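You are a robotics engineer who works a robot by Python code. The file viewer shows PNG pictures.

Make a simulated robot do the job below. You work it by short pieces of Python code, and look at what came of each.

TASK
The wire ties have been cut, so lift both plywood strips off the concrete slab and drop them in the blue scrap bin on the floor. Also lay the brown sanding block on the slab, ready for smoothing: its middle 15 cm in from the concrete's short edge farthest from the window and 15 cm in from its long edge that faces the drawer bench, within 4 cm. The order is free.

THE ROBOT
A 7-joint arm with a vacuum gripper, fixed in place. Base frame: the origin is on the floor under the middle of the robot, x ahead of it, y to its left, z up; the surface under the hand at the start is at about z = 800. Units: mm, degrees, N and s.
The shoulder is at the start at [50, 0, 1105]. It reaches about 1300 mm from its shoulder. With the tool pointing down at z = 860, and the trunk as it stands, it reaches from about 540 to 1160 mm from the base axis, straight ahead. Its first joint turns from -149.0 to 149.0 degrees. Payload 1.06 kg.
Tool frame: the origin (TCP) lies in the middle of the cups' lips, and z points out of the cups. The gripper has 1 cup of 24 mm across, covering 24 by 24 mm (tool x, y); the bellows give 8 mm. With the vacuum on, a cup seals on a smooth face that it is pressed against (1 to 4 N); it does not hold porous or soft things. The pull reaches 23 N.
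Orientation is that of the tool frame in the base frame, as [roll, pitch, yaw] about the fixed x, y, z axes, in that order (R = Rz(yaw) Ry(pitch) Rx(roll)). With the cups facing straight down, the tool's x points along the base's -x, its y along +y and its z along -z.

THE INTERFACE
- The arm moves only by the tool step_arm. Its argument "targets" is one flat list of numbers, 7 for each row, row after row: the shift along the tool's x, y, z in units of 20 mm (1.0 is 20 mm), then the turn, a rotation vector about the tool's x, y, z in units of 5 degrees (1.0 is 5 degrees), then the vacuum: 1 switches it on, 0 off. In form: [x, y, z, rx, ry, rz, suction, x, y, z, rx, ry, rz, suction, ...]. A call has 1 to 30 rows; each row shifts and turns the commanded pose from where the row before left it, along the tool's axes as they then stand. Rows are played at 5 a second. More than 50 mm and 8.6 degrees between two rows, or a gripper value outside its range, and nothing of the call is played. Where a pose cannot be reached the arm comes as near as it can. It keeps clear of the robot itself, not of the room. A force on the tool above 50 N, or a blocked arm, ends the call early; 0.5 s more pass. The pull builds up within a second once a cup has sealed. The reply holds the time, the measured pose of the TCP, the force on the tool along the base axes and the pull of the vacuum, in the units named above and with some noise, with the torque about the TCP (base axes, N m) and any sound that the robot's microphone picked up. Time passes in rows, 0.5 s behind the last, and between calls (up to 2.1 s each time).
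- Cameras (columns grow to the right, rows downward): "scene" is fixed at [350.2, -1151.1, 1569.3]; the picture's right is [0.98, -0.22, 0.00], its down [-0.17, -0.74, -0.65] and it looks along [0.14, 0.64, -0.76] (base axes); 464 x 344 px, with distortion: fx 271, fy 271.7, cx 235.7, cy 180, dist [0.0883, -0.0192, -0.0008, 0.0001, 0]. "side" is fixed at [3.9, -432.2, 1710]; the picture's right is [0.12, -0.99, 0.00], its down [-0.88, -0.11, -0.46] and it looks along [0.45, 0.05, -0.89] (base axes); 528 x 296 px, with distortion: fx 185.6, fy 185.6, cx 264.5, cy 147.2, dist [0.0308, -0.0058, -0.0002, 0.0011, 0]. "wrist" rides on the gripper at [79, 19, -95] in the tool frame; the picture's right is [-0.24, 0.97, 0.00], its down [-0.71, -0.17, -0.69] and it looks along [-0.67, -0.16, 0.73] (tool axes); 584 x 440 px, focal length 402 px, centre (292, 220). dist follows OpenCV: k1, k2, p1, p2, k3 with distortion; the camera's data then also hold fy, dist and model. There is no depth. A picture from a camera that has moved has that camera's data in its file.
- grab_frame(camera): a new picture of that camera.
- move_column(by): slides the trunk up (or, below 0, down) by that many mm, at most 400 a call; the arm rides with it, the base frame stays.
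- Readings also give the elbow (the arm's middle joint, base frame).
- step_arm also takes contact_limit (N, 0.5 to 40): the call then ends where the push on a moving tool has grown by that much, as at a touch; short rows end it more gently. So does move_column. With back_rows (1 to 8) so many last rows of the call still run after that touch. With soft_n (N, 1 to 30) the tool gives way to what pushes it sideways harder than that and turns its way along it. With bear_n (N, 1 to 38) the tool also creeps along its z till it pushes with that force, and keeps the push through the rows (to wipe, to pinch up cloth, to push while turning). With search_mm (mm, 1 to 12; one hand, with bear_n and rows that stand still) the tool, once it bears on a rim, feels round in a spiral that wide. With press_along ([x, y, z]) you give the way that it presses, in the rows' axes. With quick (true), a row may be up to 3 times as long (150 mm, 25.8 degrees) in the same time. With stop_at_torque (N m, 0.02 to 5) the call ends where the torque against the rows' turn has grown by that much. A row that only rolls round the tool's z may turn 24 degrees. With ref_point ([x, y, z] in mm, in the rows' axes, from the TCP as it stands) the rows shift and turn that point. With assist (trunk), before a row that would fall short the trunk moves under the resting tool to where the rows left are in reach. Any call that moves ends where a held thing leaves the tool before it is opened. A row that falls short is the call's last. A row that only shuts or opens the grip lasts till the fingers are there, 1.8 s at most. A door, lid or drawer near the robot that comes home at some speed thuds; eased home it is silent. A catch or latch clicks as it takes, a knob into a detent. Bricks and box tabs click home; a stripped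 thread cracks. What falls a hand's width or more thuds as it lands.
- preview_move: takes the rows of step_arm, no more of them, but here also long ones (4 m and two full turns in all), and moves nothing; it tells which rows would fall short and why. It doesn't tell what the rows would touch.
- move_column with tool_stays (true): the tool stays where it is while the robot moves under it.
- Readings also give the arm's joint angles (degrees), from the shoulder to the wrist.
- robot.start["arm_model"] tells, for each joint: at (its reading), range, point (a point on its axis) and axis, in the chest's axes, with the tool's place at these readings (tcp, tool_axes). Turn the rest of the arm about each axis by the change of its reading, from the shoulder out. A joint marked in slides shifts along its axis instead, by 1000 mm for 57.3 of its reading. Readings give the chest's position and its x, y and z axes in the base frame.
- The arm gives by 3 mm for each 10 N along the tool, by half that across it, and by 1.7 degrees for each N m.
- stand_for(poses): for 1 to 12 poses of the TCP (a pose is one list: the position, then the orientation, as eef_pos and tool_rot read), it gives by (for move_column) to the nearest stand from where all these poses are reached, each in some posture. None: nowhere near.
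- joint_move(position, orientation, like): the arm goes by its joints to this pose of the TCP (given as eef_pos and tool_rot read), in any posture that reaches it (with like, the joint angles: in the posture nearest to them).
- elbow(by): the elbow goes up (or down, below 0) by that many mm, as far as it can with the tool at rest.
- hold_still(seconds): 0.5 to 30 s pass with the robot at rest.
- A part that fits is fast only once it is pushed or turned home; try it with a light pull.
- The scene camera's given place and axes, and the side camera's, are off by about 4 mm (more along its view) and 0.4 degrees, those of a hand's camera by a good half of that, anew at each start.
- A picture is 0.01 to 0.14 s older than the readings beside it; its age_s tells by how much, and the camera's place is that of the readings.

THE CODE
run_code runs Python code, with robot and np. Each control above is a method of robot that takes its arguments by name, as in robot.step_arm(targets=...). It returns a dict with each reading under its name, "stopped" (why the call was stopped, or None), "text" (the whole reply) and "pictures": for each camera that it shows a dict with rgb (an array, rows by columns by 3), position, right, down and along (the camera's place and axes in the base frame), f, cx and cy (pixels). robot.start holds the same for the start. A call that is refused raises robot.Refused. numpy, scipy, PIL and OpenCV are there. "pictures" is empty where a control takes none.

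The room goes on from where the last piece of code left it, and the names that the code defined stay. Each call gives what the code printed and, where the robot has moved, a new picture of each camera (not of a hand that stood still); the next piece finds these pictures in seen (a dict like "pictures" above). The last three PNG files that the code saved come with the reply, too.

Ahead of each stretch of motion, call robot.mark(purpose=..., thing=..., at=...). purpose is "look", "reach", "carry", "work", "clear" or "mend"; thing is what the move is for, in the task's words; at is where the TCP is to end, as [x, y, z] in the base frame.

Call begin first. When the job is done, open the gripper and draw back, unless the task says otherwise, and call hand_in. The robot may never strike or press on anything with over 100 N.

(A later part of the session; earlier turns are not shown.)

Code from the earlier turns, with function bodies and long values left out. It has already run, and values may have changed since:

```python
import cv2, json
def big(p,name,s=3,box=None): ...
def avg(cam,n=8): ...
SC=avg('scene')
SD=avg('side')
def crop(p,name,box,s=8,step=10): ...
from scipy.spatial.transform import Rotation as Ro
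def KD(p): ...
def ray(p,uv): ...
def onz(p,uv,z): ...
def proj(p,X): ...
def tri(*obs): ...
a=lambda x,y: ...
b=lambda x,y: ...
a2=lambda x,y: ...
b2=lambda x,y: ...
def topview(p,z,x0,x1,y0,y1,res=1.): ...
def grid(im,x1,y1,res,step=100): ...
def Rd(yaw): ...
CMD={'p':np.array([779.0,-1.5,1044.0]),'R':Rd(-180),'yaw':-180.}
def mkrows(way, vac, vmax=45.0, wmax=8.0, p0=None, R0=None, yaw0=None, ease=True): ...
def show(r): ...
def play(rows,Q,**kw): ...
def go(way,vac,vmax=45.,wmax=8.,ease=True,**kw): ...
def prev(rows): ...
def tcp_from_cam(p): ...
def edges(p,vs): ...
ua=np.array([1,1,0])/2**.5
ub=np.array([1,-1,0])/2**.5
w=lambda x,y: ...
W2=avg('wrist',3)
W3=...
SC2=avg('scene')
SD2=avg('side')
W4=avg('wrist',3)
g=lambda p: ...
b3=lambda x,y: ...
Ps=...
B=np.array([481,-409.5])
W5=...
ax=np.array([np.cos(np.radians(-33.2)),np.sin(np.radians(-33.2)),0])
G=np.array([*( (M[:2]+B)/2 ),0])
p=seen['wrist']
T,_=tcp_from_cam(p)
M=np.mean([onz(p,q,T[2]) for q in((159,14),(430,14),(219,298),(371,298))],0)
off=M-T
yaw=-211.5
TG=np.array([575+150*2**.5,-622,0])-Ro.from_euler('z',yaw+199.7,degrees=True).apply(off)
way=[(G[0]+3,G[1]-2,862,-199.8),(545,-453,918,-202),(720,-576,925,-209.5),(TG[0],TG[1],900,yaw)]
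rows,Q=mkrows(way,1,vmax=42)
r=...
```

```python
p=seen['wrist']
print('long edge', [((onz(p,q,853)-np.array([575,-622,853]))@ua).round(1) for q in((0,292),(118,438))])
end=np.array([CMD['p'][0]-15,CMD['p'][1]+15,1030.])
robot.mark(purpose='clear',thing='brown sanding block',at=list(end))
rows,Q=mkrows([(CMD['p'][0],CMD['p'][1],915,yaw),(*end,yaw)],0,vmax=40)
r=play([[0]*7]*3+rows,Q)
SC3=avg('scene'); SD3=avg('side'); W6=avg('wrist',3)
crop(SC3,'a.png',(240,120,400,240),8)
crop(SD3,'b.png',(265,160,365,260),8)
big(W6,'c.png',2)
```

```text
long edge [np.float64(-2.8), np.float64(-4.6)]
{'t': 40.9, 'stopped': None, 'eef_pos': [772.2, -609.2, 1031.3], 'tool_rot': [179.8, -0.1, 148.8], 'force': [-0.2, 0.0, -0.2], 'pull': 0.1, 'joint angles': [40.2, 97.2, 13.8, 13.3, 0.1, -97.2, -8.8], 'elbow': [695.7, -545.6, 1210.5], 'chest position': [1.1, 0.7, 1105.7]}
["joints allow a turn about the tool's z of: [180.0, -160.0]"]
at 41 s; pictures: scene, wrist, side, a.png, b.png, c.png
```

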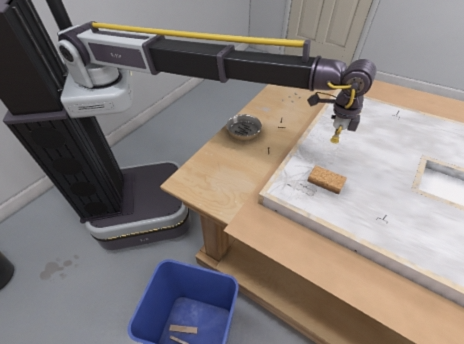

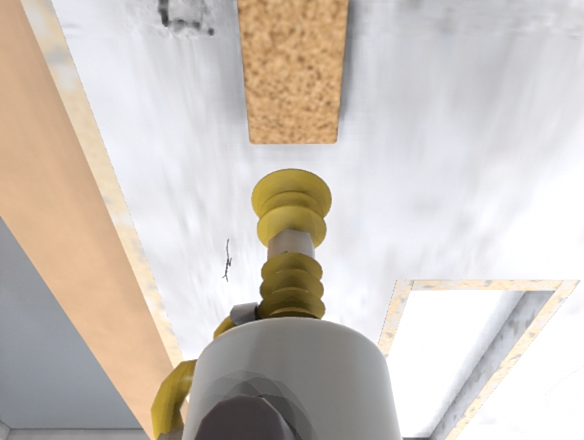

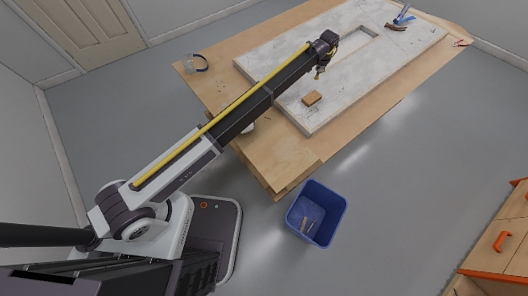

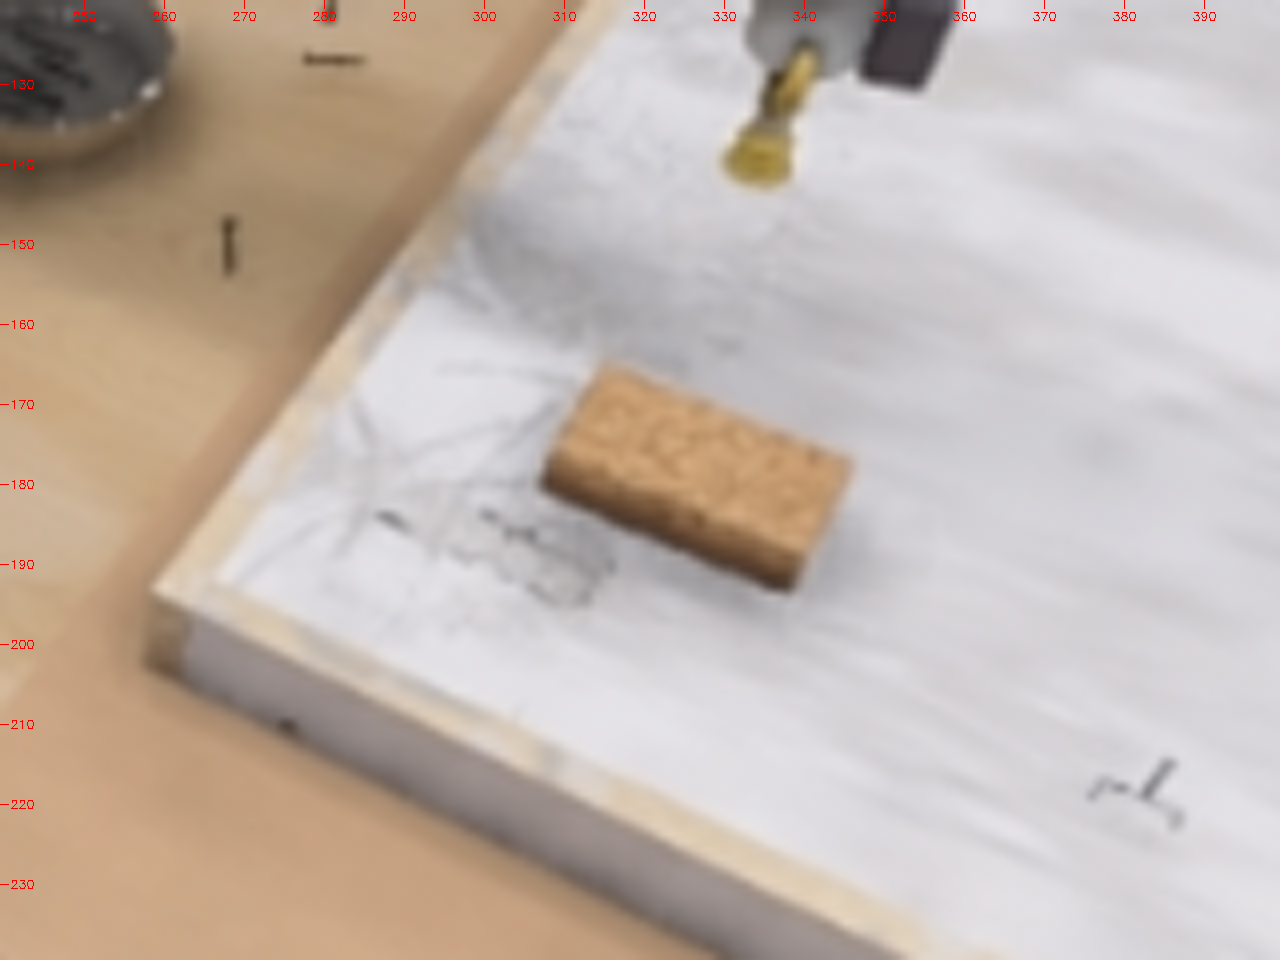

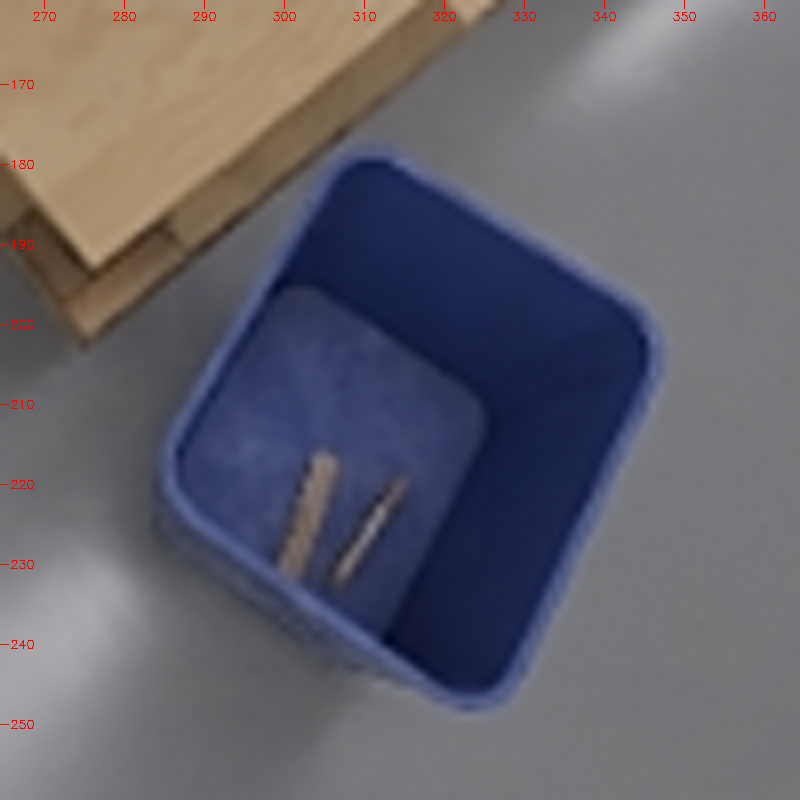

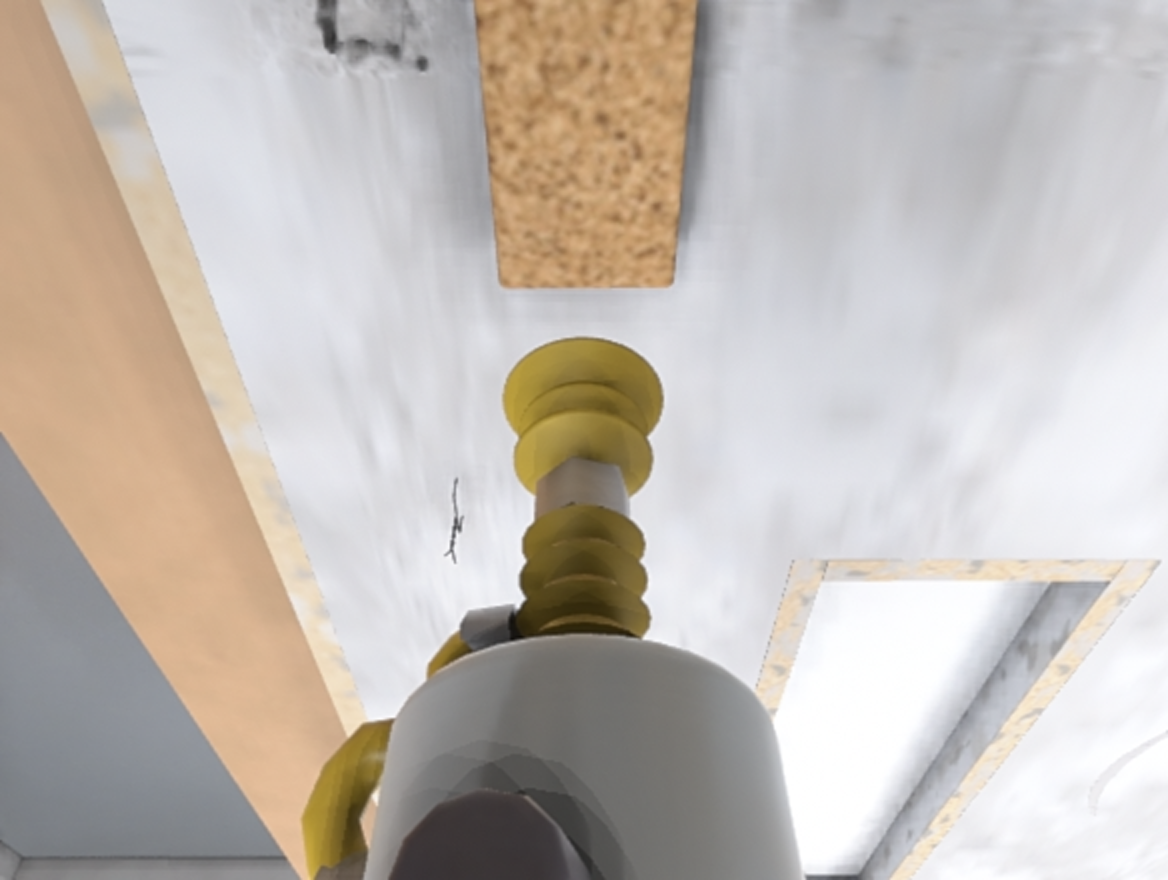

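```python
a4=lambda x,y:(240+x/8-.5,120+y/8-.5)
M=np.mean([onz(SC3,a4(*q),883) for q in((608,358),(856,459),(800,560),(544,455))],0); C=onz(SC3,a4(213,578),854)
print('scene: from short edge',(M-C)@ub,'from long edge',(M-C)@ua)
Mw=(onz(W6,w(500,288),883)+onz(W6,w(675,288),883))/2-54*ub
print('wrist: from short edge',Mw@ub-848.5,'from long edge',(Mw-onz(W6,w(150,130),854))@ua)
d1=np.abs(SC3['rgb'].astype(int)-SC['rgb']).clip(0,85).astype(np.uint8)*3
d2=np.abs(SD3['rgb'].astype(int)-SD['rgb']).clip(0,85).astype(np.uint8)*3
big(np.hstack([d1,np.vstack([d2,np.zeros((48,528,3),np.uint8)])]),'c.png',1.5)
```

```text
scene: from short edge 148.90442599623162 from long edge 144.69597833608708
wrist: from short edge 148.09161962559938 from long edge 149.5076115128175
at 41 s; pictures: c.png
```

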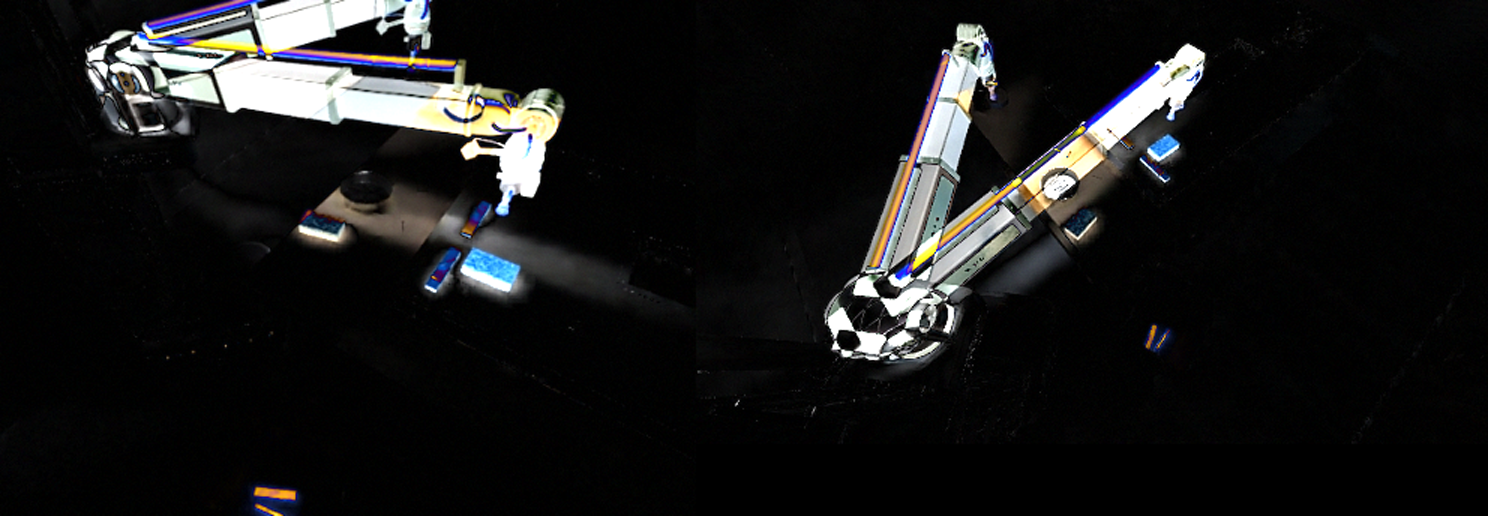

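Request:
hand_in()

```text
Handed in.
```

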